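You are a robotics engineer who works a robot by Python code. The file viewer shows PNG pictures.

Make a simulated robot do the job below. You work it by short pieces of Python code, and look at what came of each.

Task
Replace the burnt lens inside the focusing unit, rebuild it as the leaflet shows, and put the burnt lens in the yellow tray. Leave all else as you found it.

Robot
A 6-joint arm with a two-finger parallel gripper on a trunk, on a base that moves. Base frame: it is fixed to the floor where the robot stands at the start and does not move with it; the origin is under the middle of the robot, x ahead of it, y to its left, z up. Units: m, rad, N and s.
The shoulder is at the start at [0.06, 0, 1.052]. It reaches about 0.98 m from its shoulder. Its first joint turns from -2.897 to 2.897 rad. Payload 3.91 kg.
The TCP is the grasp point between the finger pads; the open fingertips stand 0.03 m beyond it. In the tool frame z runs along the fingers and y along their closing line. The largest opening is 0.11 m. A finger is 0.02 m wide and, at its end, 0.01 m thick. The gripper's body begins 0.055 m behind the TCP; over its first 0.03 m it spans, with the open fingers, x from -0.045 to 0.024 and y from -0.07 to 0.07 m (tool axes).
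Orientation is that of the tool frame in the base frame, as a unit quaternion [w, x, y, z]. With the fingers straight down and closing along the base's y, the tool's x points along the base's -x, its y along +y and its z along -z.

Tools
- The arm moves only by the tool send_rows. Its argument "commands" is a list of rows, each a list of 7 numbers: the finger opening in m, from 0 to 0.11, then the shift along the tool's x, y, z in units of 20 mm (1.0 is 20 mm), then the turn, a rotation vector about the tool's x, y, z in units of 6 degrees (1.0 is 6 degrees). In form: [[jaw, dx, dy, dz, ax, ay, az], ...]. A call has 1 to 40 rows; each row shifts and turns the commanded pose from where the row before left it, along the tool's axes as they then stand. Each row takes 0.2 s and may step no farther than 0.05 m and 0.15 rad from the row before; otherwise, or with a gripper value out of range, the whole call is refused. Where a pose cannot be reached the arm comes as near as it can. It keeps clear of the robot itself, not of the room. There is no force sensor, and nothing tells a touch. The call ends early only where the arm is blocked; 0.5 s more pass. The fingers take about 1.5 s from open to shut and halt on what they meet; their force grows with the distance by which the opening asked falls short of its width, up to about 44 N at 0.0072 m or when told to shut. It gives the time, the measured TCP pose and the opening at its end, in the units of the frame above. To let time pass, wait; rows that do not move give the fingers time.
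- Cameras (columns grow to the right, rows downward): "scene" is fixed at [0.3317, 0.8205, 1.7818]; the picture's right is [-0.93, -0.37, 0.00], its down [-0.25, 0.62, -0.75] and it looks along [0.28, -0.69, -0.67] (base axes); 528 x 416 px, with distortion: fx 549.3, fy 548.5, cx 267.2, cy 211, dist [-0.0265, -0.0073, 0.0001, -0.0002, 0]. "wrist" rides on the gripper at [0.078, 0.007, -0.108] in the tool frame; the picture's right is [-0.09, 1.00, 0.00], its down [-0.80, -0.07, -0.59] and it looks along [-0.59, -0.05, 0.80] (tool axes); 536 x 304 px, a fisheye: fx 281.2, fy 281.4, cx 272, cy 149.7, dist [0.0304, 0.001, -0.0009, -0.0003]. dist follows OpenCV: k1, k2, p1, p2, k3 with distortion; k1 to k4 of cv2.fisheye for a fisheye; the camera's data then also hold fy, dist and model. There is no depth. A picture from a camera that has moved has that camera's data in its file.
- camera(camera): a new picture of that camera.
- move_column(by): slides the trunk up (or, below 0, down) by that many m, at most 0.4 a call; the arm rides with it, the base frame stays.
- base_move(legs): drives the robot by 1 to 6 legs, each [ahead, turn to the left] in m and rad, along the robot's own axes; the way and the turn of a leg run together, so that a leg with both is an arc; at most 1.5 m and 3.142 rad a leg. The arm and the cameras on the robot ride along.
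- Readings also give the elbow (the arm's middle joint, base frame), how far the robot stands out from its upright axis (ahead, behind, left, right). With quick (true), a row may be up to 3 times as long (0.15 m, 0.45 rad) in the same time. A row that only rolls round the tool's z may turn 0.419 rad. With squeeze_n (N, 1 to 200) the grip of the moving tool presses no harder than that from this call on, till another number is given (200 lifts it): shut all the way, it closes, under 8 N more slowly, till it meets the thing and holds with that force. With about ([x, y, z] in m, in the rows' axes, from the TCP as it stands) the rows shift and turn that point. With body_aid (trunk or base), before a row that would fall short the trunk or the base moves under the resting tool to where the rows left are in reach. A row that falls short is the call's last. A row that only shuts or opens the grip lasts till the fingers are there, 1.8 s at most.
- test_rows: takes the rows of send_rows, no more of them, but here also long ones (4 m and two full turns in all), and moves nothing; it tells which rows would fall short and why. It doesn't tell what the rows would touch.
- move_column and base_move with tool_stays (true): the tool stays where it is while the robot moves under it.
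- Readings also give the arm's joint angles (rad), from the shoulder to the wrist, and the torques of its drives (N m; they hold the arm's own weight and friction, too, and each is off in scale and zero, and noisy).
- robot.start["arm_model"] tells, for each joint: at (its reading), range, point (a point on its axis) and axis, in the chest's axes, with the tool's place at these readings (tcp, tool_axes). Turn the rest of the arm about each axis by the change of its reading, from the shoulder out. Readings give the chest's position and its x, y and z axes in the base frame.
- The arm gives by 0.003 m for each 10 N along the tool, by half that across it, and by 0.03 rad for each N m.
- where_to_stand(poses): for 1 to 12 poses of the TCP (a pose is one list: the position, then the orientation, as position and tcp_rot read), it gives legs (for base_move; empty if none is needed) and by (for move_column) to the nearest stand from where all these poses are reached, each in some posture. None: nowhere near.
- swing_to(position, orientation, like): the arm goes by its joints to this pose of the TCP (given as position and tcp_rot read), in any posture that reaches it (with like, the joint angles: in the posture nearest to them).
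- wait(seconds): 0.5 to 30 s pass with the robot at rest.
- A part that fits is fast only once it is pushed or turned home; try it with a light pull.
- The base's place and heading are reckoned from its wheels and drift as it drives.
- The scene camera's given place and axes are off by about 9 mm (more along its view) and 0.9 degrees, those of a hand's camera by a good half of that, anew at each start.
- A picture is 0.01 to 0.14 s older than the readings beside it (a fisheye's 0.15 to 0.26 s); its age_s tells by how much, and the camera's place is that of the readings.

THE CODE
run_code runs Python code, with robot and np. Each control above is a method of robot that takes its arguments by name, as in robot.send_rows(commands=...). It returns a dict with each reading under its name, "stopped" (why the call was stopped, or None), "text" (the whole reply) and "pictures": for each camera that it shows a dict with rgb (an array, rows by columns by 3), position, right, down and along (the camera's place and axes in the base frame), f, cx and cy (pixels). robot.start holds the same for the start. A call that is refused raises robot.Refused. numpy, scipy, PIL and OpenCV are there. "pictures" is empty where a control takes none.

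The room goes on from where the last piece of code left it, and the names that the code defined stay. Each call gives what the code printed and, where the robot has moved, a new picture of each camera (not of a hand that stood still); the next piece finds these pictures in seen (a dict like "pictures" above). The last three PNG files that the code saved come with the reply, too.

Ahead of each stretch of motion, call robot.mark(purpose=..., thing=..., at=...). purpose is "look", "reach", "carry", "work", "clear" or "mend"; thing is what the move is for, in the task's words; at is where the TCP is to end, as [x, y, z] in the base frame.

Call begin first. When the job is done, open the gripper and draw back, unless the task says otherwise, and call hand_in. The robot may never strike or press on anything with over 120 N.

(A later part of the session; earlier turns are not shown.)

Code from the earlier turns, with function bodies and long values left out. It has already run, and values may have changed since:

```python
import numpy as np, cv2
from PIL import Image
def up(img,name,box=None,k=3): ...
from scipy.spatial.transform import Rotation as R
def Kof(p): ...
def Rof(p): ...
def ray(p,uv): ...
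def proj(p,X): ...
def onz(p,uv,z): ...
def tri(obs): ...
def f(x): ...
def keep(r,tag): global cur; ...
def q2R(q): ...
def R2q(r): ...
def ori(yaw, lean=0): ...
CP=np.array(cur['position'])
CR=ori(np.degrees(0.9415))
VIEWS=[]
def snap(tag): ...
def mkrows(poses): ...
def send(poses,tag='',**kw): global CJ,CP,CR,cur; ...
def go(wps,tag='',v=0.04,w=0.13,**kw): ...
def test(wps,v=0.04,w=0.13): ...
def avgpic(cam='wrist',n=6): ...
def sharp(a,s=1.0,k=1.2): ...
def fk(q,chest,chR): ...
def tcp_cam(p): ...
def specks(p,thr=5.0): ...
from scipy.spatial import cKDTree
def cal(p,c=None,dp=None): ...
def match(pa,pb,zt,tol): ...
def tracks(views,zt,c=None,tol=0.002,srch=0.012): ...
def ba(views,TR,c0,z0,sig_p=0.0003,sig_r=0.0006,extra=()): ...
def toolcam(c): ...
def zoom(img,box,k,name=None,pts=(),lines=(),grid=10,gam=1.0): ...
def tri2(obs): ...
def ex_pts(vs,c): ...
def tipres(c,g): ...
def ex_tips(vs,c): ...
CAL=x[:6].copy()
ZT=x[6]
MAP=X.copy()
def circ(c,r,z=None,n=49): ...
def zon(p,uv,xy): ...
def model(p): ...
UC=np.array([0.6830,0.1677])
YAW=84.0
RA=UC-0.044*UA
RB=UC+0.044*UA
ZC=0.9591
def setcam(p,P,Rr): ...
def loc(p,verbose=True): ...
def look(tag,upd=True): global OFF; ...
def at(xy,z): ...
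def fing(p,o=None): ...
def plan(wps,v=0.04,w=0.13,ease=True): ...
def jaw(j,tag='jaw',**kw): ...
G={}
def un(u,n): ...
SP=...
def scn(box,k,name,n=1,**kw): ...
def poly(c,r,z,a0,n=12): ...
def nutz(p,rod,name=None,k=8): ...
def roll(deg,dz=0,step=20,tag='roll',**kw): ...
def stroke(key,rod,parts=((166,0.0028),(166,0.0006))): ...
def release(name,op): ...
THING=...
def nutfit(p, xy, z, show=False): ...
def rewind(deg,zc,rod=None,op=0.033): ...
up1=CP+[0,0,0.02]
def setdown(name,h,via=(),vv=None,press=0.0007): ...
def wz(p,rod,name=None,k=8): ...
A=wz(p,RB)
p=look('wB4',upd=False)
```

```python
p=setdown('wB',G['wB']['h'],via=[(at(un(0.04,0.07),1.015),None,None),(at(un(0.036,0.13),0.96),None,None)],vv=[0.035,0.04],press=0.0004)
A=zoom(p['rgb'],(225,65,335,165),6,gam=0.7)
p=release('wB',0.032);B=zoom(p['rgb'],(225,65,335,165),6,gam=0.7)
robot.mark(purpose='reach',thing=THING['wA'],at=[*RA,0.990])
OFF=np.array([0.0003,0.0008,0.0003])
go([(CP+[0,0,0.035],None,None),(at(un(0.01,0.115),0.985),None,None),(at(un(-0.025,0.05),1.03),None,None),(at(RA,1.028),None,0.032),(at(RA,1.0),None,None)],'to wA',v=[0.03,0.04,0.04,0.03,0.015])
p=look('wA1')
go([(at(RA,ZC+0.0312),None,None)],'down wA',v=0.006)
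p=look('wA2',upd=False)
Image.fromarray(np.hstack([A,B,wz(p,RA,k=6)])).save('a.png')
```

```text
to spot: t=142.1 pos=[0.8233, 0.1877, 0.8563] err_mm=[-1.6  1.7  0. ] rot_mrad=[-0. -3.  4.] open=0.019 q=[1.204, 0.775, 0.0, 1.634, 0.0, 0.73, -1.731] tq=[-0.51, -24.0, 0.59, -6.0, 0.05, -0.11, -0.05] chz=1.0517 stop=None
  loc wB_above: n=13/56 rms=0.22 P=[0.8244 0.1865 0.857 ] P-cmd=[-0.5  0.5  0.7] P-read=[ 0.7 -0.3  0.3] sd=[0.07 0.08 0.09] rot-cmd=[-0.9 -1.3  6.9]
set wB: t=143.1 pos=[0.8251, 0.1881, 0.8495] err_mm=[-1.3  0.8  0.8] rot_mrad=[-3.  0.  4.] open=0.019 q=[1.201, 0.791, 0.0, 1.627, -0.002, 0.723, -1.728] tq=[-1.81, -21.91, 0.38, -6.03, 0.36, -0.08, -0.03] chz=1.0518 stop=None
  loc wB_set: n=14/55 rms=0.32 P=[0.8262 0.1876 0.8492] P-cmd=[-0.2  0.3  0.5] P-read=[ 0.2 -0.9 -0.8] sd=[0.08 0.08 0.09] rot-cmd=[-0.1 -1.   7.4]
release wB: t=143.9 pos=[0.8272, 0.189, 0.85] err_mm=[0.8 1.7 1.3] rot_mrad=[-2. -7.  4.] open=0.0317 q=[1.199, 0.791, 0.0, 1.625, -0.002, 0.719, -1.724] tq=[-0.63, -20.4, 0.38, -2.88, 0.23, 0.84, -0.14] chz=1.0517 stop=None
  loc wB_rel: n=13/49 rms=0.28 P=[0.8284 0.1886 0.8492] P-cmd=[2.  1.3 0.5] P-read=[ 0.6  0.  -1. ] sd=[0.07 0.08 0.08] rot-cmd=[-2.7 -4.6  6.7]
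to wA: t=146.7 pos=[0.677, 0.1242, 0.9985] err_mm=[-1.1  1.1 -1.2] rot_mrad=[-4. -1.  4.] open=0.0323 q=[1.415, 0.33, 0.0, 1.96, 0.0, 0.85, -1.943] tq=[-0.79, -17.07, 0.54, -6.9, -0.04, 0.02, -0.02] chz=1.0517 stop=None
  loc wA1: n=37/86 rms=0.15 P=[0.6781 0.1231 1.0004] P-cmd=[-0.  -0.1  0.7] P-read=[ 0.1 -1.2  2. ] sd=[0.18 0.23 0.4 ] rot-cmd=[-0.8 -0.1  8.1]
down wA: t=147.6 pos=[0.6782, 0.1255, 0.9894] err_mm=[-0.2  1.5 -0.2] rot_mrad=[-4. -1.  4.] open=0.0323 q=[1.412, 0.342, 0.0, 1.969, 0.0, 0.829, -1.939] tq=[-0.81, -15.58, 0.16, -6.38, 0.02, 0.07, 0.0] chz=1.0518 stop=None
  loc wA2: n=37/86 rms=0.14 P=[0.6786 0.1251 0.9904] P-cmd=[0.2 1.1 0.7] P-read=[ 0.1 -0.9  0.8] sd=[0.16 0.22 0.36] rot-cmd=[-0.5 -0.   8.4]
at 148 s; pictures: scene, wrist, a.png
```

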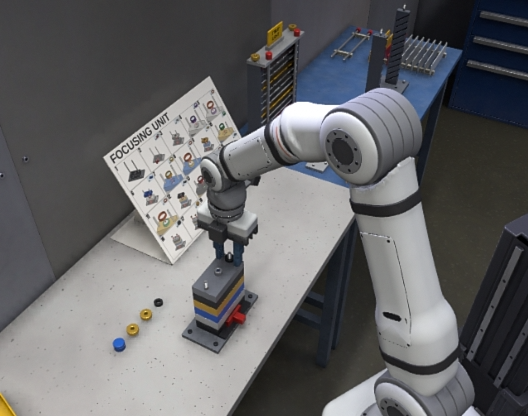

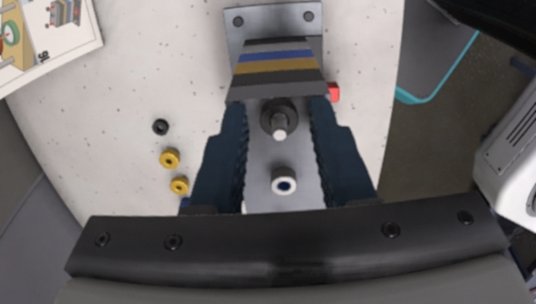

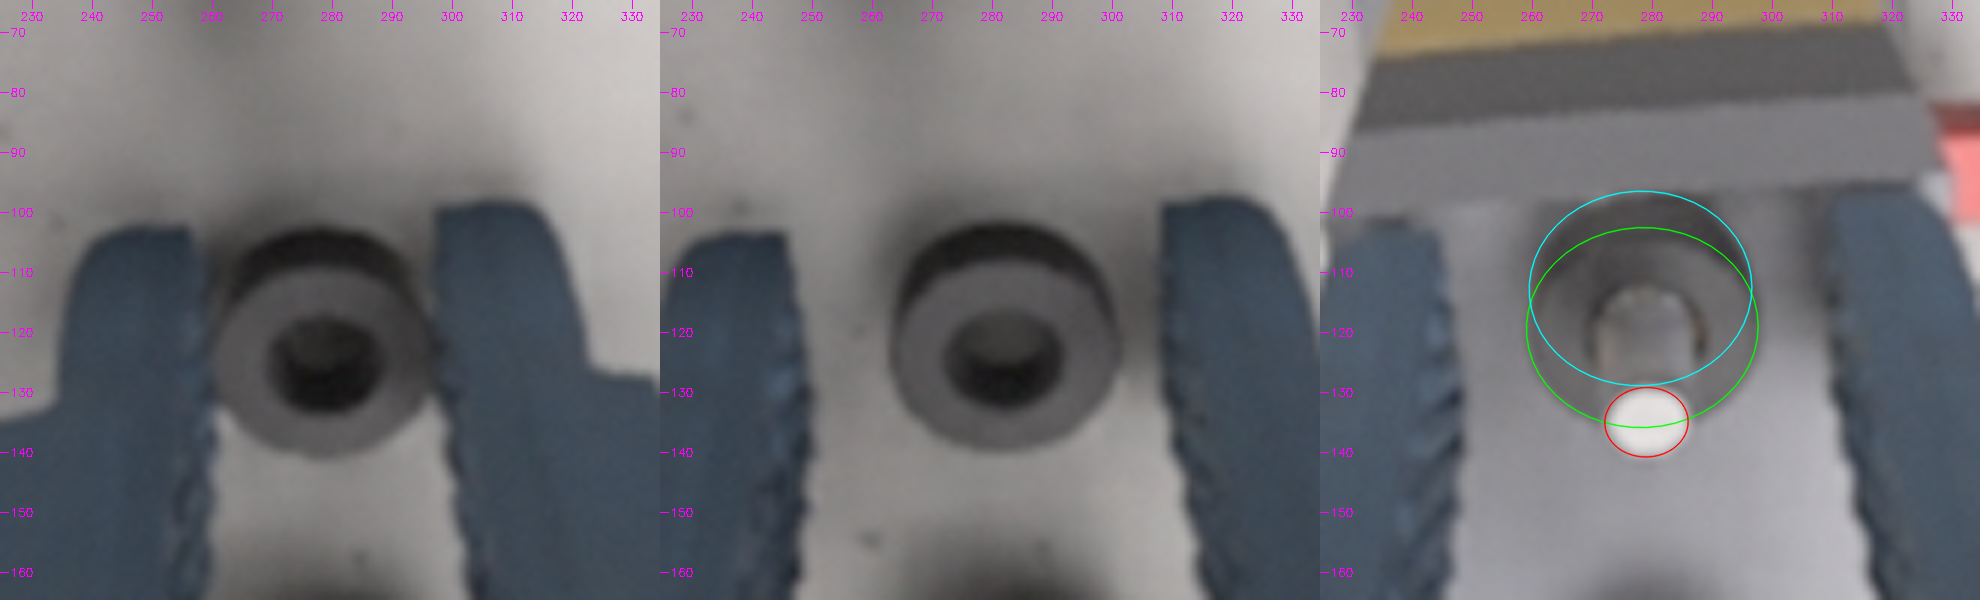

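```python
jaw(0.0,'grip wA',squeeze_n=18)
p=look('wA3',upd=False);A=wz(p,RA,k=6)
G['wA']=dict(P=p['P'].copy(),cp=CP.copy(),img=p['rgb'].copy(),open=p['open'],h=p['P'][2]-ZC)
robot.mark(purpose='carry',thing=THING['wA'],at=[*SP['wA'],0.850])
OFF=np.array([0.0,0.0008,0.0005])
p=setdown('wA',G['wA']['h'],via=[(CP+[0,0,0.031],None,None),(at(un(-0.03,0.07),1.018),None,None),(at(un(-0.012,0.13),0.96),None,None)],vv=[0.012,0.035,0.04],press=-0.0002)
B=zoom(p['rgb'],(225,65,335,165),6,gam=0.7)
p=release('wA',0.032);C=zoom(p['rgb'],(225,65,335,165),6,gam=0.7)
Image.fromarray(np.hstack([A,B,C])).save('a.png')
```

```text
grip wA: t=148.8 pos=[0.6779, 0.1255, 0.9895] err_mm=[-0.5  1.5 -0.1] rot_mrad=[-1.  1.  4.] open=0.0192 q=[1.412, 0.342, 0.0, 1.969, 0.0, 0.831, -1.939] tq=[-1.27, -15.07, 0.48, -6.28, 0.23, -0.17, -0.06] chz=1.0517 stop=None
  loc wA3: n=40/90 rms=0.13 P=[0.6784 0.1252 0.99  ] P-cmd=[-0.   1.2  0.3] P-read=[ 0.2 -0.8  0.3] sd=[0.15 0.21 0.3 ] rot-cmd=[-0.1  0.1  8.1]
to spot: t=151.7 pos=[0.8222, 0.1433, 0.8563] err_mm=[ 1.   1.  -0.2] rot_mrad=[-3.  0.  4.] open=0.0191 q=[1.274, 0.796, 0.0, 1.59, 0.0, 0.754, -1.803] tq=[-0.26, -24.12, 0.26, -6.79, 0.1, -0.08, -0.12] chz=1.0517 stop=None
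  loc wA_above: n=16/72 rms=0.21 P=[0.8222 0.1444 0.8563] P-cmd=[ 1.   2.1 -0.2] P-read=[-0.1  0.9  0.2] sd=[0.08 0.07 0.1 ] rot-cmd=[4.8 0.8 7.1]
set wA: t=152.6 pos=[0.8196, 0.1414, 0.851] err_mm=[-0.6  0.3  0.6] rot_mrad=[-1.  1.  4.] open=0.0191 q=[1.278, 0.805, 0.0, 1.593, 0.0, 0.744, -1.806] tq=[-0.31, -24.33, 0.24, -6.58, 0.04, 0.08, -0.08] chz=1.0517 stop=None
  loc wA_set: n=15/76 rms=0.20 P=[0.8209 0.1425 0.8492] P-cmd=[ 0.7  1.4 -1.2] P-read=[ 0.7  0.6 -1.1] sd=[0.07 0.06 0.12] rot-cmd=[2.4 1.7 8.3]
release wA: t=153.1 pos=[0.8196, 0.1414, 0.8509] err_mm=[-0.6  0.3  0.5] rot_mrad=[-1.  1.  4.] open=0.0322 q=[1.278, 0.806, 0.0, 1.593, 0.0, 0.744, -1.806] tq=[-0.79, -24.57, 0.58, -6.04, 0.06, -0.03, -0.08] chz=1.0517 stop=None
  loc wA_rel: n=16/73 rms=0.21 P=[0.821  0.1417 0.849 ] P-cmd=[ 0.8  0.6 -1.4] P-read=[ 0.8 -0.2 -1.1] sd=[0.07 0.06 0.09] rot-cmd=[5.1 0.1 7.1]
at 153 s; pictures: scene, wrist, a.png
```

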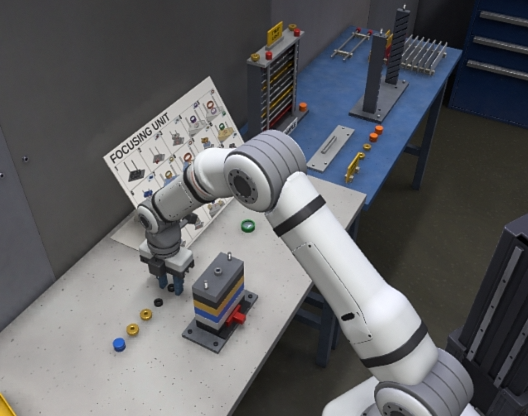

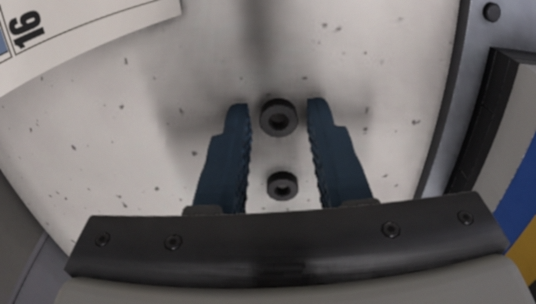

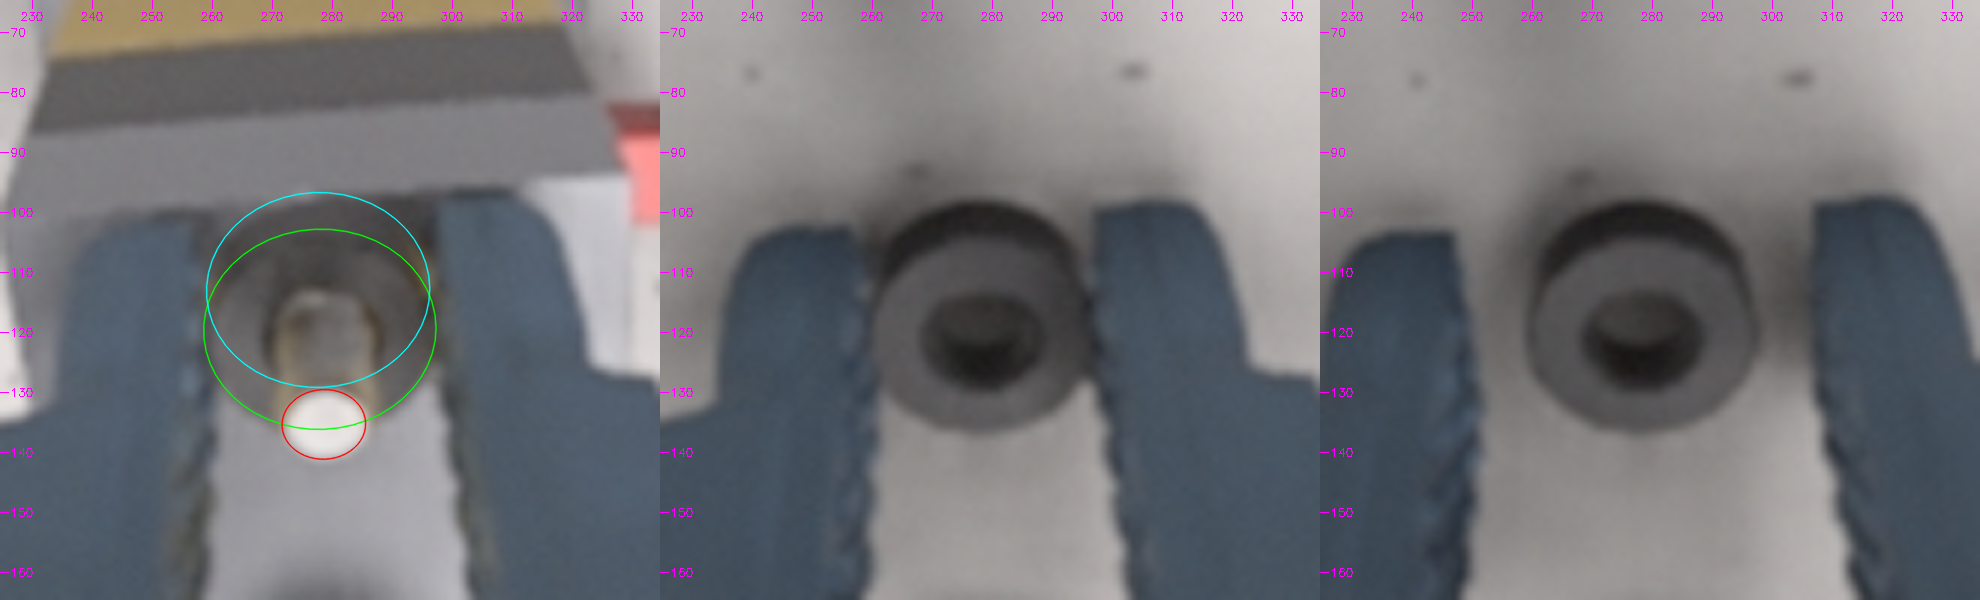

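```python
def rect(c,z,a=0.054,b=0.028,yaw=None):
    yaw=YAW if yaw is None else yaw
    ua=np.array([np.cos(np.radians(yaw)),np.sin(np.radians(yaw))]);n_=np.array([ua[1],-ua[0]])
    cs=[np.array(c[:2])+s*a*ua+t*b*n_ for s,t in[(-1,-1),(1,-1),(1,1),(-1,1),(-1,-1)]]
    P=np.concatenate([np.linspace(A_,B_,12) for A_,B_ in zip(cs[:-1],cs[1:])]);return np.c_[P,np.full(len(P),z)]
ROFF=np.array([0,0,0.0078])
def rt(yaw=None): return R.from_rotvec(-ROFF)*ori(YAW if yaw is None else yaw)
def rods(p): return [proj(p['c'],circ(r_,0.0033,ZC+0.0213)) for r_ in(RA,RB)]
robot.mark(purpose='reach',thing=THING['cover'],at=[*UC,0.976])
OFF=np.array([0.0002,0.0008,0.0003])
go([(CP+[0,0,0.035],None,None),(at(un(-0.005,0.125),0.985),None,0.076),(at(un(0,0.07),1.03),rt(),None),(at(UC,1.026),None,None),(at(UC,0.99),None,None)],'to cover',v=[0.03,0.04,0.04,0.03,0.018])
p=look('cover1')
go([(at(UC,ZC+0.0165),None,None)],'down cover',v=0.008)
p=look('cover2',upd=False)
zoom(p['rgb'],(170,0,390,215),6,'a.png',lines=[proj(p['c'],rect(UC,ZC))]+rods(p)+fing(p),gam=0.7)
```

```text
to cover: t=155.8 pos=[0.6848, 0.1686, 0.9894] err_mm=[ 2.   1.7 -0.3] rot_mrad=[-1. -1.  2.] open=0.0755 q=[1.323, 0.314, 0.0, 2.012, 0.0, 0.812, -1.841] tq=[-0.48, -16.66, 0.3, -6.6, 0.07, -0.09, -0.12] chz=1.0517 stop=None
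  loc cover1: n=34/105 rms=0.15 P=[0.6848 0.1682 0.9916] P-cmd=[2.  1.3 1.9] P-read=[ 0.4 -0.8  2.1] sd=[0.15 0.22 0.32] rot-cmd=[-0.5 -2.4  7. ]
down cover: t=157.0 pos=[0.6802, 0.1663, 0.9736] err_mm=[-0.8 -0.1 -0.1] rot_mrad=[-1. -1.  2.] open=0.0755 q=[1.328, 0.337, 0.0, 2.032, 0.0, 0.768, -1.848] tq=[-0.72, -16.29, 0.51, -6.33, -0.01, -0.03, -0.03] chz=1.0517 stop=None
  loc cover2: n=32/100 rms=0.17 P=[0.6811 0.1657 0.9745] P-cmd=[ 0.2 -0.6  0.8] P-read=[ 0.6 -0.9  1.3] sd=[0.14 0.2  0.33] rot-cmd=[-0.  -2.   7.1]
at 157 s; pictures: scene, wrist, a.png
```

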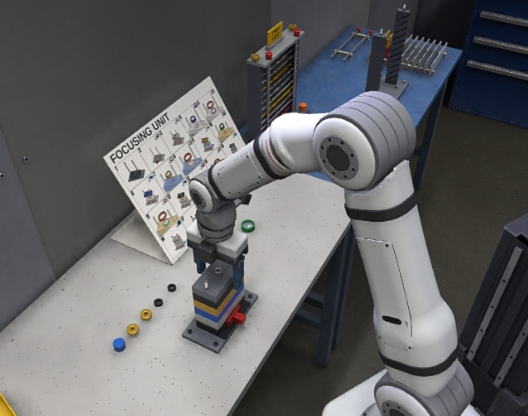

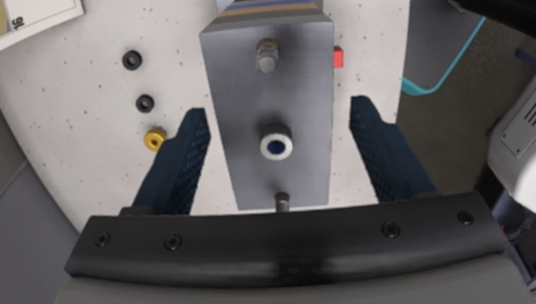

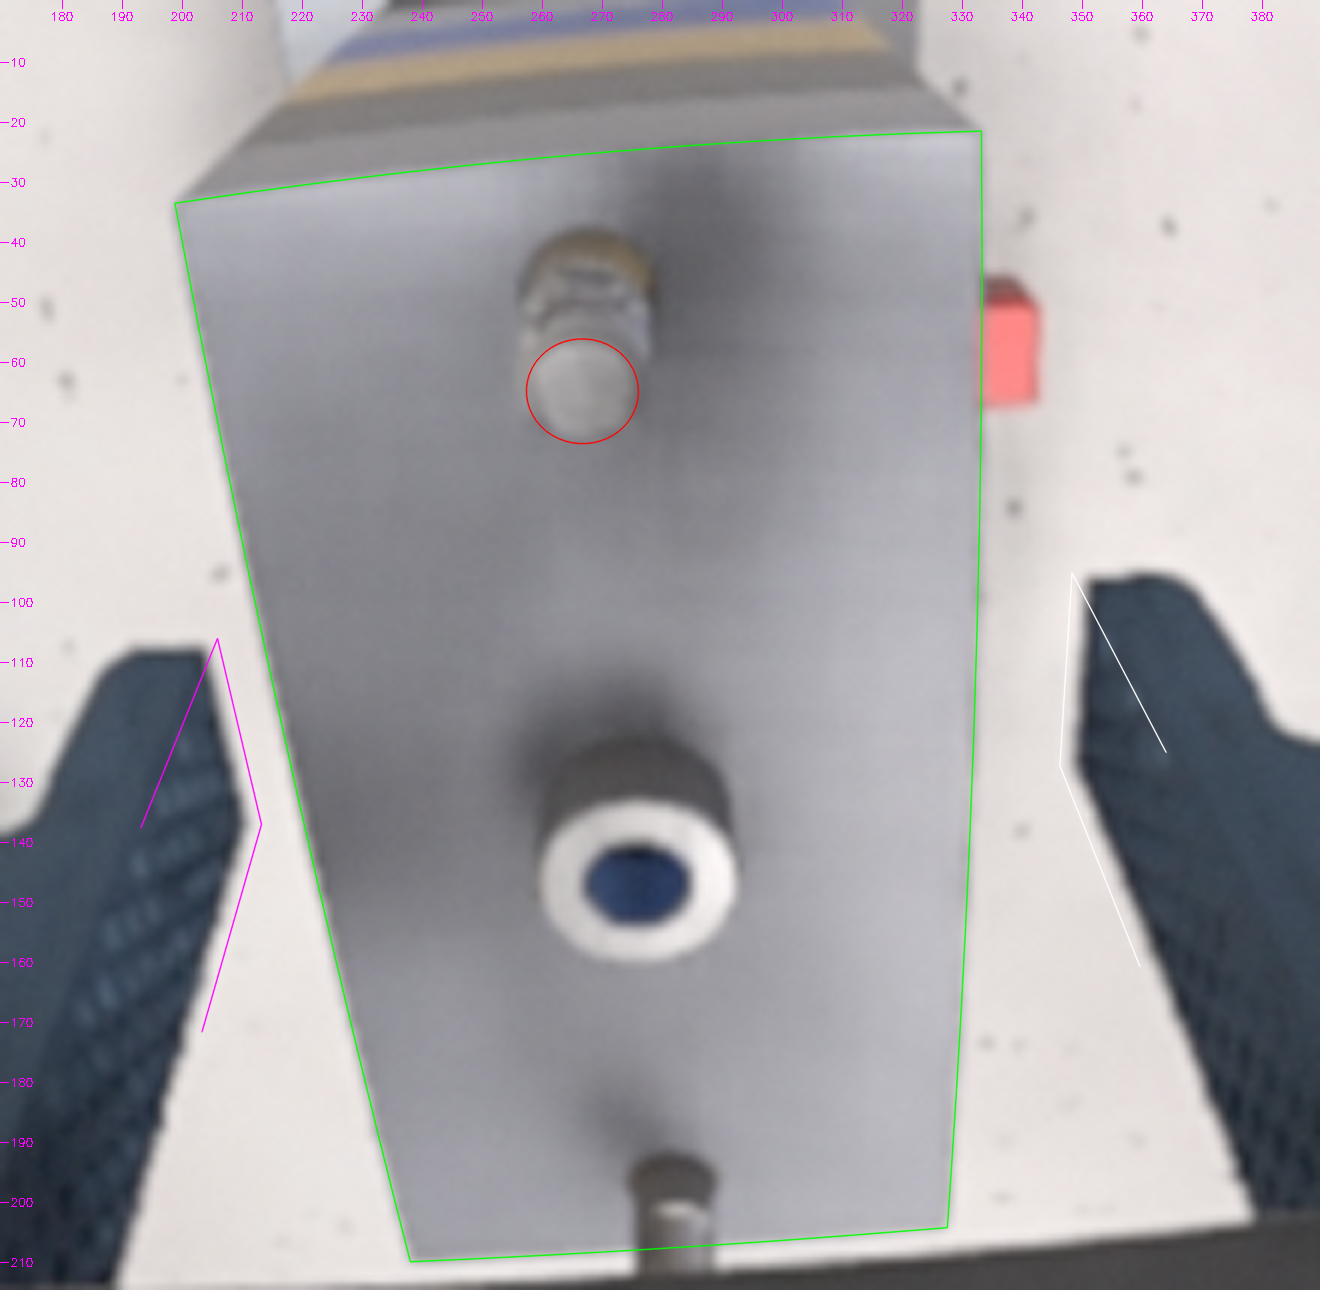

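```python
OFF0=np.array([0.0004,0.0008,0.0004])
def look(tag,upd=True,k=0.5):
    global OFF
    p=loc(snap(tag))
    if upd: OFF=OFF0+k*(p['P']-p['cp']-OFF0)
    return p
send([(CP+[0.0016,0.0014,0.0010],CR,0.066)],'centre')
jaw(0.0,'grip cover',squeeze_n=35)
p=look('cover3',upd=False)
G['cover']=dict(P=p['P'].copy(),R=p['R'],cp=CP.copy(),img=p['rgb'].copy(),open=p['open'])
A=zoom(p['rgb'],(180,0,380,215),4,lines=[proj(p['c'],rect(UC,ZC))]+rods(p),gam=0.7)
robot.mark(purpose='carry',thing=THING['cover'],at=[*SP['cover'],0.853])
go([(CP+[0,0,0.012],None,None)],'lift cover',v=0.005)
p=look('cover4',upd=False)
B=zoom(p['rgb'],(180,0,380,215),4,lines=[proj(p['c'],rect(UC,ZC+0.012))]+rods(p),gam=0.7)
Image.fromarray(np.hstack([A,B])).save('a.png')
_=scn((170,230,280,340),9,'b.png')
```

```text
centre: t=157.7 pos=[0.6828, 0.1685, 0.9745] err_mm=[ 0.2  0.7 -0.2] rot_mrad=[-1. -1.  2.] open=0.0675 q=[1.323, 0.337, 0.0, 2.028, 0.0, 0.771, -1.843] tq=[-0.37, -16.03, 0.31, -6.1, 0.07, -0.11, -0.12] chz=1.0517 stop=None
grip cover: t=158.9 pos=[0.6828, 0.1684, 0.9744] err_mm=[ 0.2  0.6 -0.3] rot_mrad=[-1. -1.  2.] open=0.0559 q=[1.323, 0.339, 0.0, 2.028, 0.0, 0.773, -1.843] tq=[-0.44, -17.46, 0.24, -7.11, 0.07, -0.05, -0.06] chz=1.0517 stop=None
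  loc cover3: n=33/87 rms=0.17 P=[0.6831 0.1681 0.9744] P-cmd=[ 0.6  0.3 -0.3] P-read=[-0.3 -1.   0.4] sd=[0.14 0.2  0.33] rot-cmd=[-1.1 -0.7  6.7]
lift cover: t=160.8 pos=[0.6817, 0.1681, 0.9877] err_mm=[-0.9  0.3  1. ] rot_mrad=[-1. -1.  2.] open=0.0559 q=[1.325, 0.318, 0.0, 2.018, 0.0, 0.805, -1.845] tq=[-0.53, -17.01, 0.38, -7.18, -0.07, -0.12, -0.04] chz=1.0517 stop=None
  loc cover4: n=32/77 rms=0.18 P=[0.6829 0.1675 0.988 ] P-cmd=[ 0.3 -0.2  1.3] P-read=[ 0.3 -0.8  0.7] sd=[0.16 0.23 0.35] rot-cmd=[-0.2 -0.4  6.7]
at 161 s; pictures: scene, wrist, a.png, b.png
```

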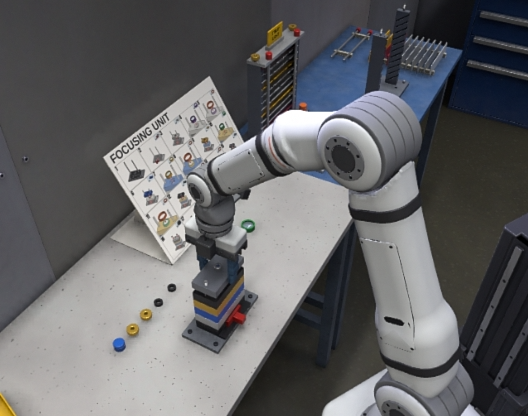

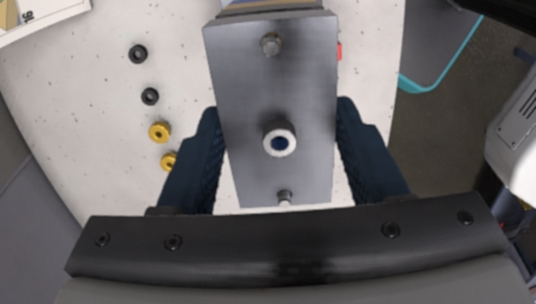

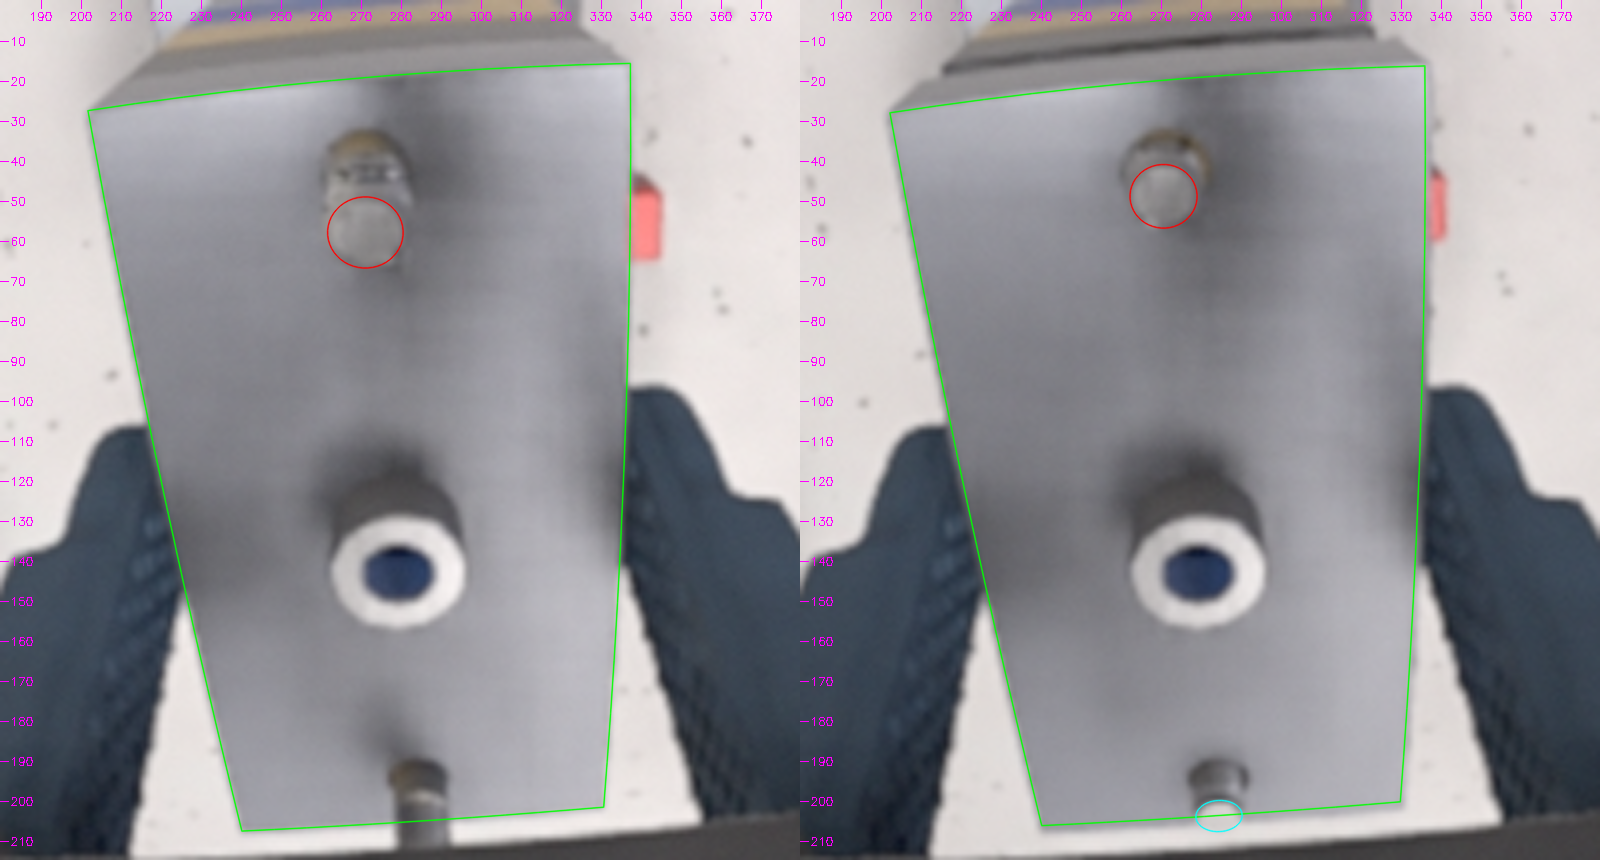

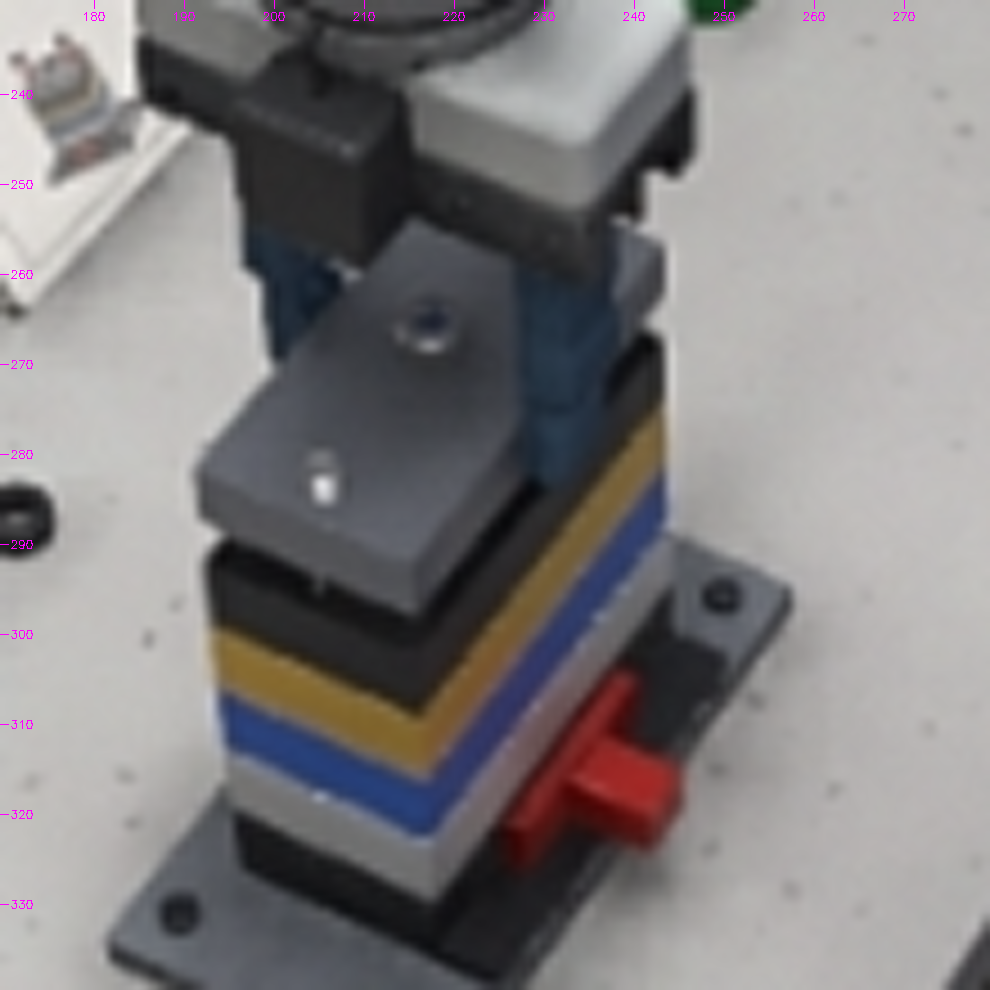

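```python
OFF=OFF0.copy()
go([(CP+[0,0,0.04],None,None),(at(un(-0.10,0.045),1.025),None,None),(at(SP['cover'],0.97),None,None)],'carry cover',v=[0.012,0.035,0.035])
p=look('cover5')
zoom(p['rgb'],(170,0,536,215),4,'a.png',gam=0.7)
_=scn((170,190,290,340),8,'b.png')
```

```text
carry cover: t=163.4 pos=[0.7147, -0.0067, 0.9695] err_mm=[ 0.1  0.7 -0.1] rot_mrad=[-1. -1.  2.] open=0.0559 q=[1.59, 0.578, 0.0, 1.637, 0.002, 0.923, -2.11] tq=[-0.51, -23.34, 0.26, -7.58, 0.01, -0.13, -0.04] chz=1.0517 stop=None
  loc cover5: n=5/82 rms=0.11 P=[ 0.7158 -0.0051  0.9692] P-cmd=[ 1.2  2.3 -0.4] P-read=[1.  1.4 0.6] sd=[0.3  0.3  0.28] rot-cmd=[ 0.6 -3.7  7.1]
at 163 s; pictures: scene, wrist, a.png, b.png
```

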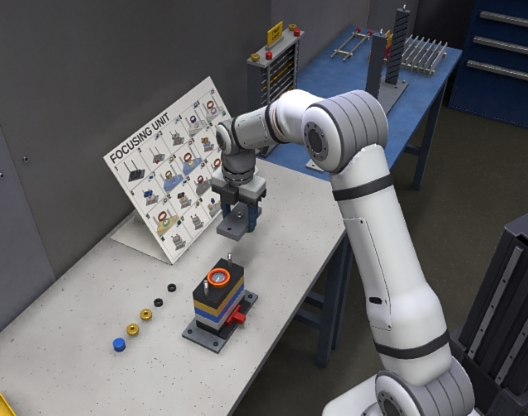

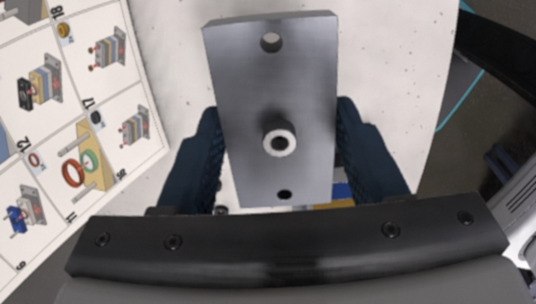

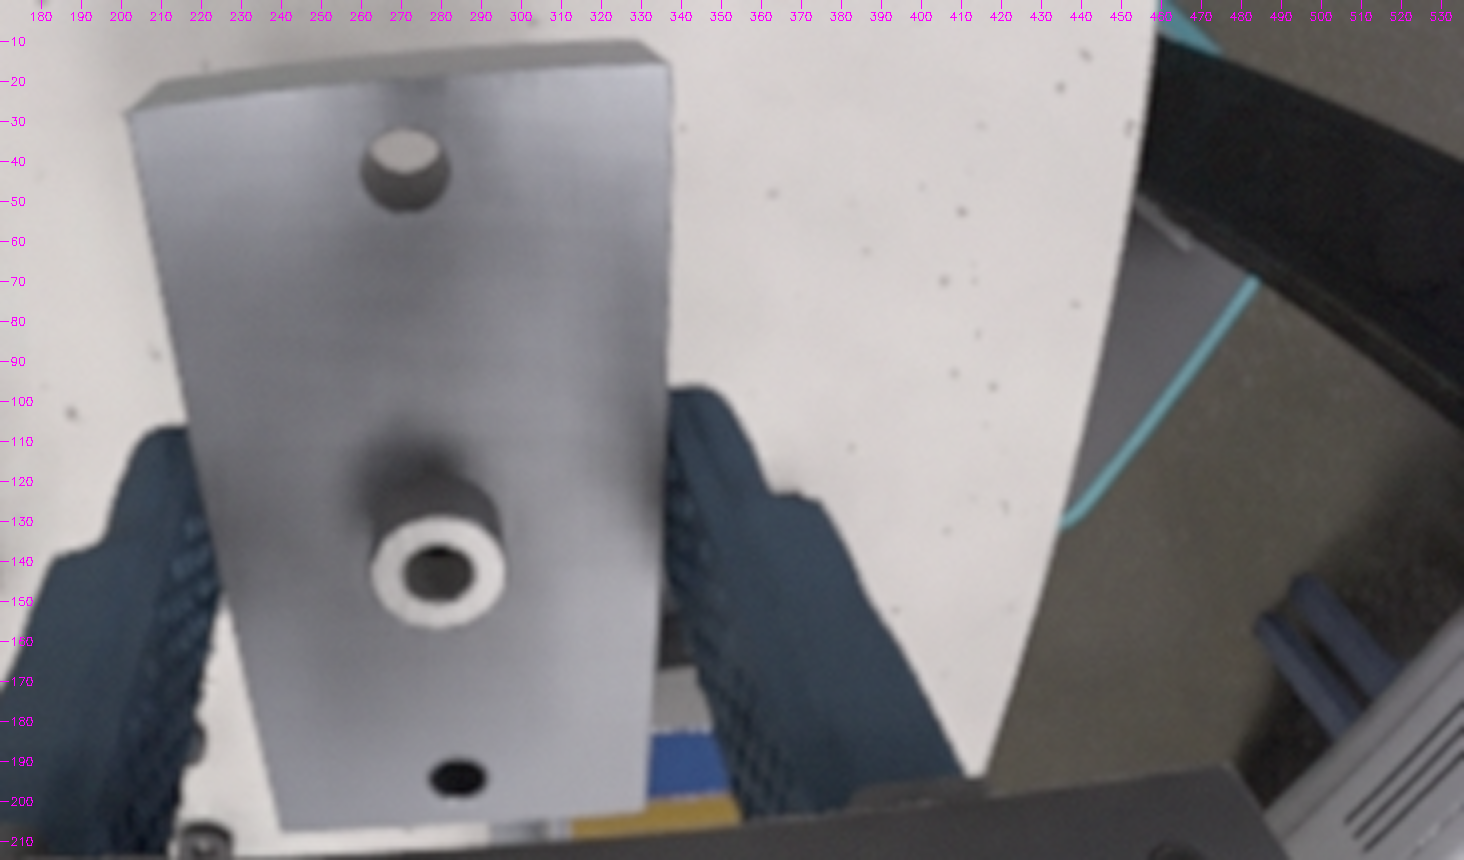

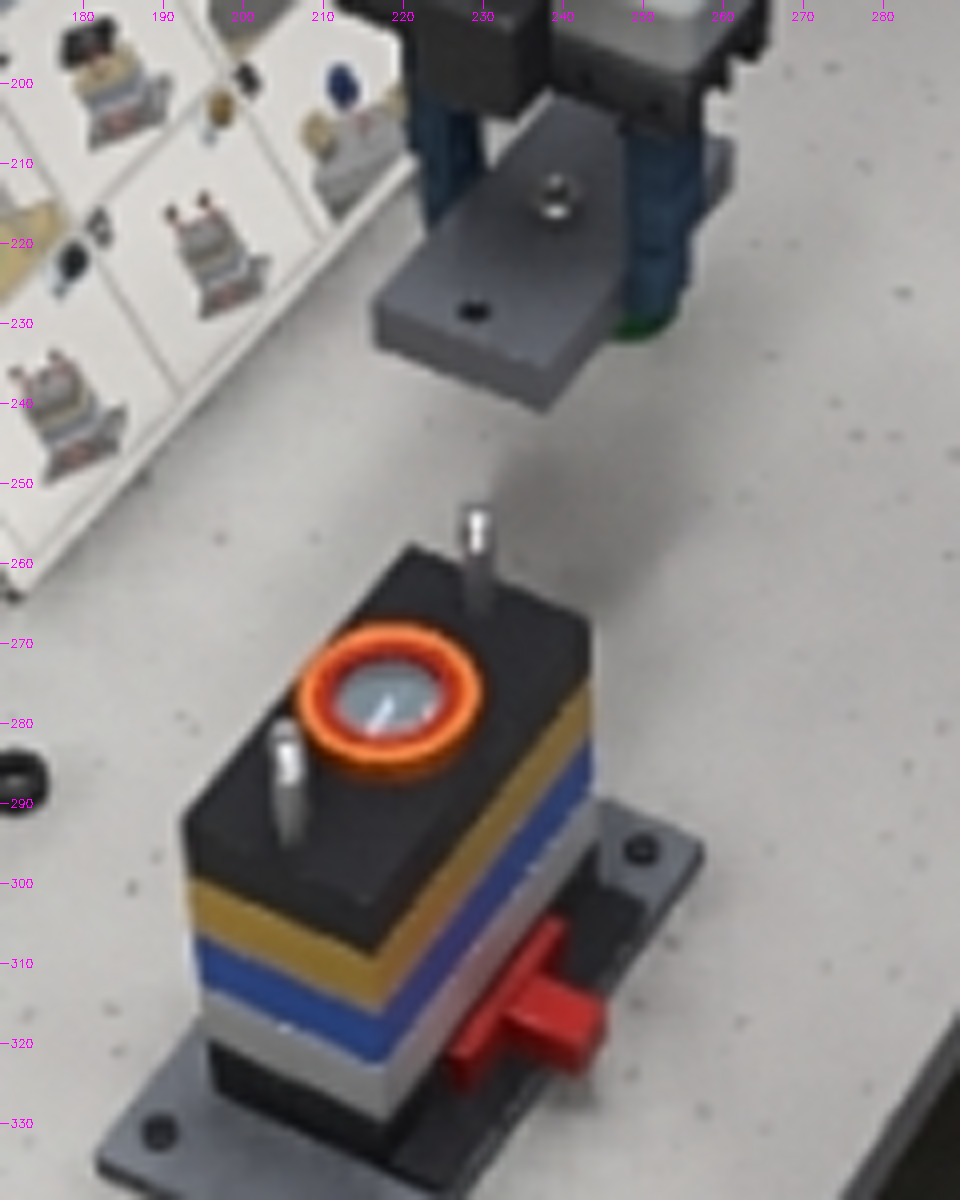

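```python
def ontable(P):
    xe=0.5135+ (P[:,1]+0.3586)*0.0977
    ok=(P[:,0]>xe+0.0)&(P[:,0]<xe+0.53)&(P[:,1]>-0.36)&(P[:,1]<0.72)
    return ok
def grow(minn=20):
    global MAP
    P=[];W=[];I=[];C=[]
    for i,v in enumerate(VIEWS):
        if v.get('n',0)<minn or 'c' not in v: continue
        sp=specks(v,3.0)
        X=onz(v['c'],sp[:,:2],ZT).reshape(-1,3);d=np.linalg.norm(X-v['c']['position'],axis=1);h=v['c']['position'][2]-ZT
        m=ontable(X)&(d<2.2*h)
        P.append(X[m]);W.append((h/d[m]**2)**2*np.minimum(sp[m,2],10)**2);I.append(np.full(m.sum(),i));C.append(np.tile(v['c']['position'],(m.sum(),1)))
    P=np.concatenate(P);W=np.concatenate(W);I=np.concatenate(I);C=np.concatenate(C)
    T=cKDTree(P[:,:2]);used=np.zeros(len(P),bool);new=[]
    for k in np.argsort(-W):
        if used[k]: continue
        nb=[j for j in T.query_ball_point(P[k,:2],0.0011) if not used[j]]
        for j in T.query_ball_point(P[k,:2],0.0018): used[j]=True
        if len(set(I[nb]))>=2 and np.ptp(C[nb],axis=0).max()>0.008:
            w=np.sqrt(W[nb]);new.append((P[nb]*w[:,None]).sum(0)/w.sum())
    new=np.array(new);d,j=cKDTree(new[:,:2]).query(MAP[:,:2]);m=d<0.0015
    print('old',len(MAP),'new',len(new),'shift of common',np.round((new[j[m]]-MAP[m]).mean(0)*1000,2),np.round((new[j[m]]-MAP[m]).std(0)*1000,2))
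    MAP=np.r_[new,MAP[~m]]
MAP0=MAP.copy();grow()
p=loc(VIEWS[-1])
for t in('cover3','wA3','wB3','nutA_rel','cap5'): loc([v for v in VIEWS if v['tag']==t][0])
tc=toolcam(CAL)
def tool_on(uv,z):  # point in tool axes on the plane z
    d=ray(tc,uv);return tc['position']+d*(z-tc['position'][2])/d[2]
zt_top=G['cover']['P'][2]-ZC
a=tool_on((201,27.5),zt_top);b=tool_on((337,15.5),zt_top);print(a,b,zt_top)
for uv,q in(((210,19.5),a),((330,9.7),b)): print(zon(tc,uv,q)-zt_top)
```

```text
old 161 new 433 shift of common [ 0.02  0.   -0.  ] [0.16 0.16 0.  ]
  loc cover5: n=20/82 rms=0.16 P=[ 0.7161 -0.0056  0.9696] P-cmd=[ 1.6  1.8 -0. ] P-read=[1.3 0.9 1. ] sd=[0.25 0.23 0.16] rot-cmd=[ 1.8 -1.9  9.2]
  loc cover3: n=74/87 rms=0.12 P=[0.6832 0.168  0.974 ] P-cmd=[ 0.6  0.2 -0.7] P-read=[-0.2 -1.1  0. ] sd=[0.09 0.11 0.1 ] rot-cmd=[-0.4 -1.6  7. ]
  loc wA3: n=74/90 rms=0.12 P=[0.6784 0.1252 0.99  ] P-cmd=[-0.   1.2  0.3] P-read=[ 0.2 -0.8  0.3] sd=[0.1  0.14 0.1 ] rot-cmd=[-0.3  0.1  8.4]
  loc wB3: n=96/108 rms=0.15 P=[0.6872 0.2102 0.9897] P-cmd=[ 0.6  0.6 -0. ] P-read=[ 0.2 -0.5  1.2] sd=[0.09 0.11 0.1 ] rot-cmd=[ 0.7 -1.6  7.5]
  loc nutA_rel: n=55/64 rms=0.17 P=[0.831  0.2323 0.8522] P-cmd=[-0.2  1.8  0.3] P-read=[-0.3  0.5 -1. ] sd=[0.04 0.03 0.04] rot-cmd=[0.8 0.5 7.1]
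  loc cap5: n=86/101 rms=0.13 P=[0.6831 0.1693 0.9937] P-cmd=[0.6 2.3 1.1] P-read=[-0.7 -1.2 -0.5] sd=[0.1  0.12 0.11] rot-cmd=[1.4 0.6 3.8]
[ 0.0542 -0.0282  0.0153] [0.0543 0.028  0.0153] 0.015316089211435902
0.018842384486071742
0.015425369397426433
at 163 s; pictures: none, as the robot has not moved
```

```python
G['cover']['h']=0.0323
p=setdown('cover',0.0323)
A=zoom(p['rgb'],(180,0,380,215),4,gam=0.7)
p=release('cover',0.072)
B=zoom(p['rgb'],(180,0,380,215),4,gam=0.7)
Image.fromarray(np.hstack([A,B])).save('a.png')
```

```text
to spot: t=165.1 pos=[0.7151, -0.007, 0.8574] err_mm=[ 1.   1.2 -1. ] rot_mrad=[0. 0. 2.] open=0.0559 q=[1.592, 0.749, 0.0, 1.684, 0.002, 0.707, -2.112] tq=[-0.34, -25.12, 0.2, -6.36, -0.01, -0.12, -0.13] chz=1.0517 stop=None
  loc cover_above: n=21/77 rms=0.25 P=[ 0.7161 -0.0078  0.8566] P-cmd=[ 1.9  0.3 -1.8] P-read=[ 0.2 -0.7 -0.7] sd=[0.08 0.07 0.08] rot-cmd=[ 2.2 -1.9  8.6]
set cover: t=165.6 pos=[0.7153, -0.0045, 0.8528] err_mm=[1.5 2.7 1.4] rot_mrad=[-1. -1.  2.] open=0.0559 q=[1.588, 0.757, 0.0, 1.686, 0.002, 0.695, -2.108] tq=[-0.51, -25.01, 0.27, -6.47, 0.03, -0.05, -0.04] chz=1.0517 stop=None
  loc cover_set: n=22/70 rms=0.28 P=[ 0.7161 -0.0064  0.8532] P-cmd=[2.3 0.8 1.7] P-read=[ 0.6 -0.9  0.9] sd=[0.08 0.07 0.07] rot-cmd=[ 2.  -3.2  7.9]
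release cover: t=166.4 pos=[0.7152, -0.0045, 0.8527] err_mm=[1.4 2.7 1.3] rot_mrad=[-1. -1.  2.] open=0.0717 q=[1.588, 0.759, 0.0, 1.686, 0.002, 0.695, -2.108] tq=[-0.45, -23.12, 0.37, -5.99, 0.1, 0.0, -0.1] chz=1.0517 stop=None
  loc cover_rel: n=22/70 rms=0.31 P=[ 0.7165 -0.0064  0.8513] P-cmd=[ 2.7  0.8 -0.2] P-read=[ 1.2 -0.9 -0.9] sd=[0.08 0.06 0.08] rot-cmd=[ 1.3 -3.5  7.9]
at 166 s; pictures: scene, wrist, a.png
```

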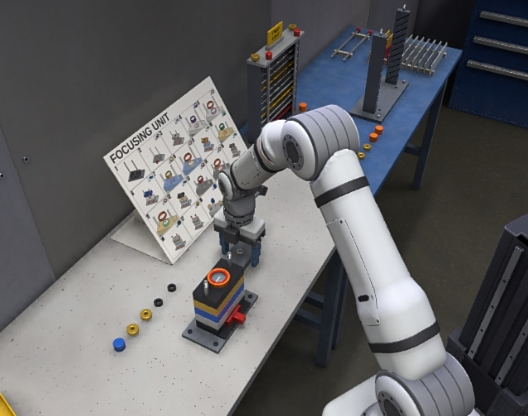

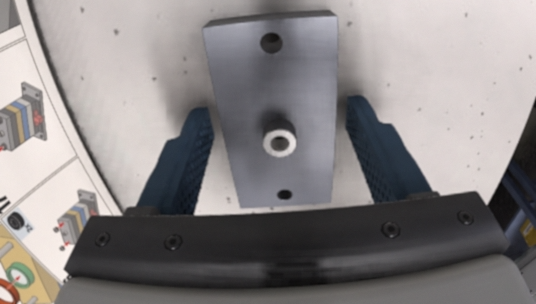

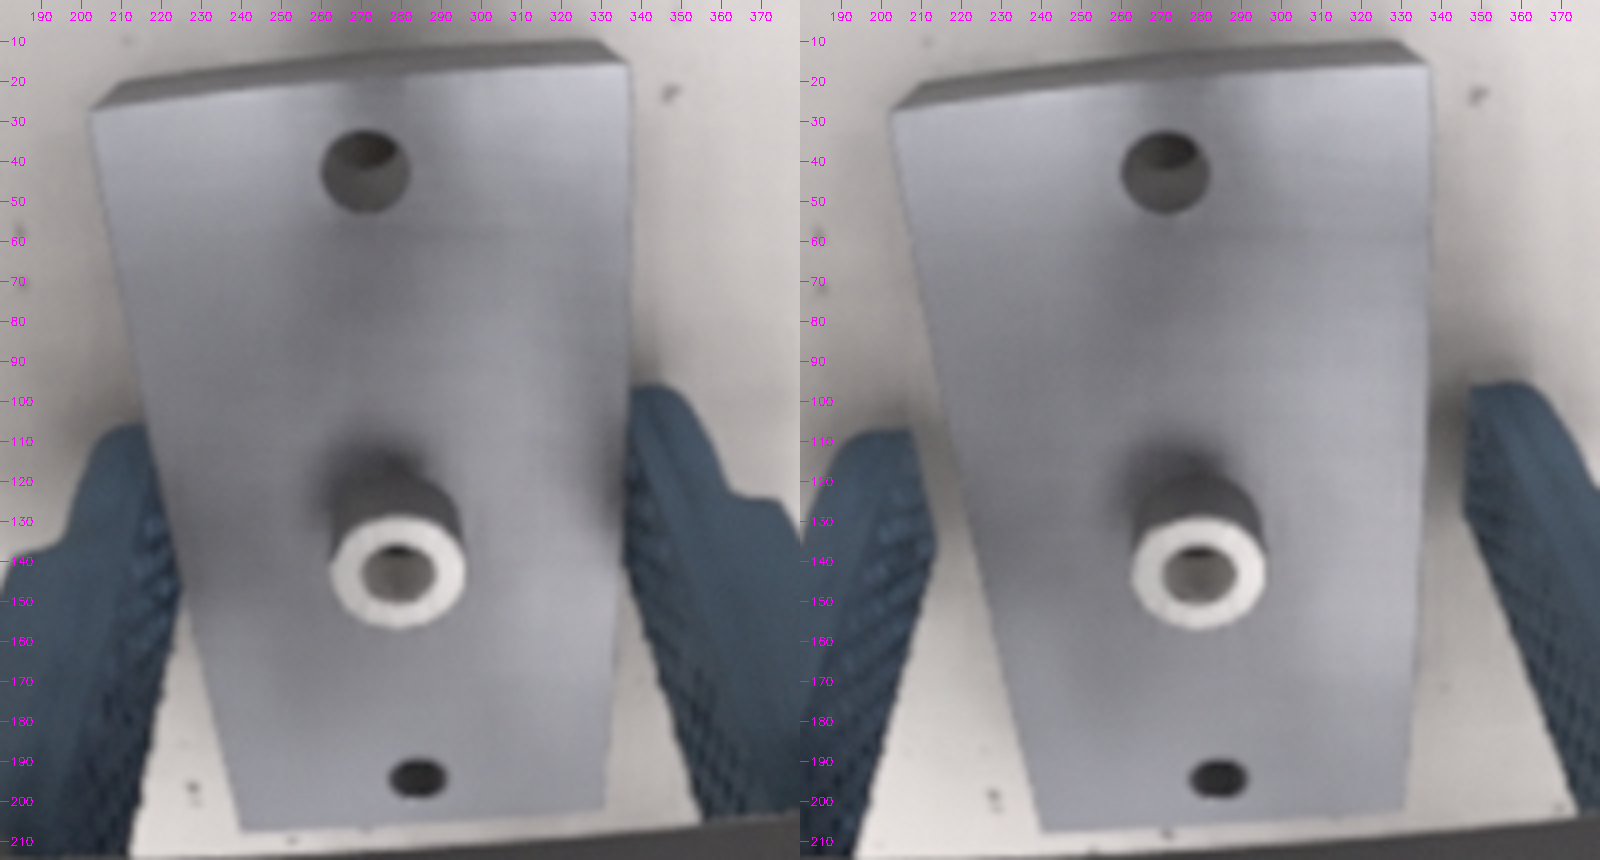

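```python
ZB=ZC-0.017
robot.mark(purpose='reach',thing=THING['ring1'],at=[*UC,ZB+0.031])
OFF=OFF0.copy()
go([(CP+[0,0,0.04],None,None),(at(un(-0.15,0.04),0.99),None,None),(at(un(-0.08,0.015),1.03),None,0.062)],'to ring 1',v=[0.03,0.04,0.04])
pa=look('ring1_a',upd=False)
go([(at(un(-0.01,0),1.025),None,None),(at(UC,ZB+0.047),None,None)],'to ring 2',v=[0.035,0.018])
p=look('ring1_b')
def rl(p,z,xy=None):
    xy=UC if xy is None else xy;c=p['c']
    return [proj(c,circ(xy,0.023,z+0.007)),proj(c,circ(xy,0.023,z)),proj(c,circ(xy,0.017,z+0.007)),proj(c,rect(UC,z))]
zoom(pa['rgb'],(220,90,390,215),8,'a.png',lines=rl(pa,ZB),gam=0.7)
zoom(p['rgb'],(190,10,370,200),7,'b.png',lines=rl(p,ZB),gam=0.7)
```

```text
to ring 1: t=168.5 pos=[0.6887, 0.0863, 1.0304] err_mm=[-0.5  0.5  0.8] rot_mrad=[-1.  1.  2.] open=0.062 q=[1.471, 0.346, 0.0, 1.834, -0.002, 0.96, -1.99] tq=[-0.59, -17.5, 0.48, -7.1, 0.18, 0.11, -0.1] chz=1.0517 stop=None
  loc ring1_a: n=65/105 rms=0.17 P=[0.6896 0.0857 1.0299] P-cmd=[ 0.4 -0.   0.3] P-read=[ 0.5 -0.3  0. ] sd=[0.13 0.16 0.16] rot-cmd=[-0.8 -1.1  7.5]
to ring 2: t=170.1 pos=[0.6817, 0.1677, 0.9883] err_mm=[-0.9  0.8 -0.4] rot_mrad=[-1.  1.  2.] open=0.062 q=[1.323, 0.314, 0.0, 2.018, -0.002, 0.808, -1.841] tq=[-0.62, -16.65, 0.34, -6.61, 0.16, 0.0, -0.16] chz=1.0517 stop=None
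  loc ring1_b: n=83/96 rms=0.17 P=[0.6823 0.1675 0.9897] P-cmd=[-0.3  0.6  1. ] P-read=[ 0.1 -0.3  1. ] sd=[0.1  0.11 0.1 ] rot-cmd=[ 0.5 -0.6  6.2]
at 170 s; pictures: scene, wrist, a.png, b.png
```

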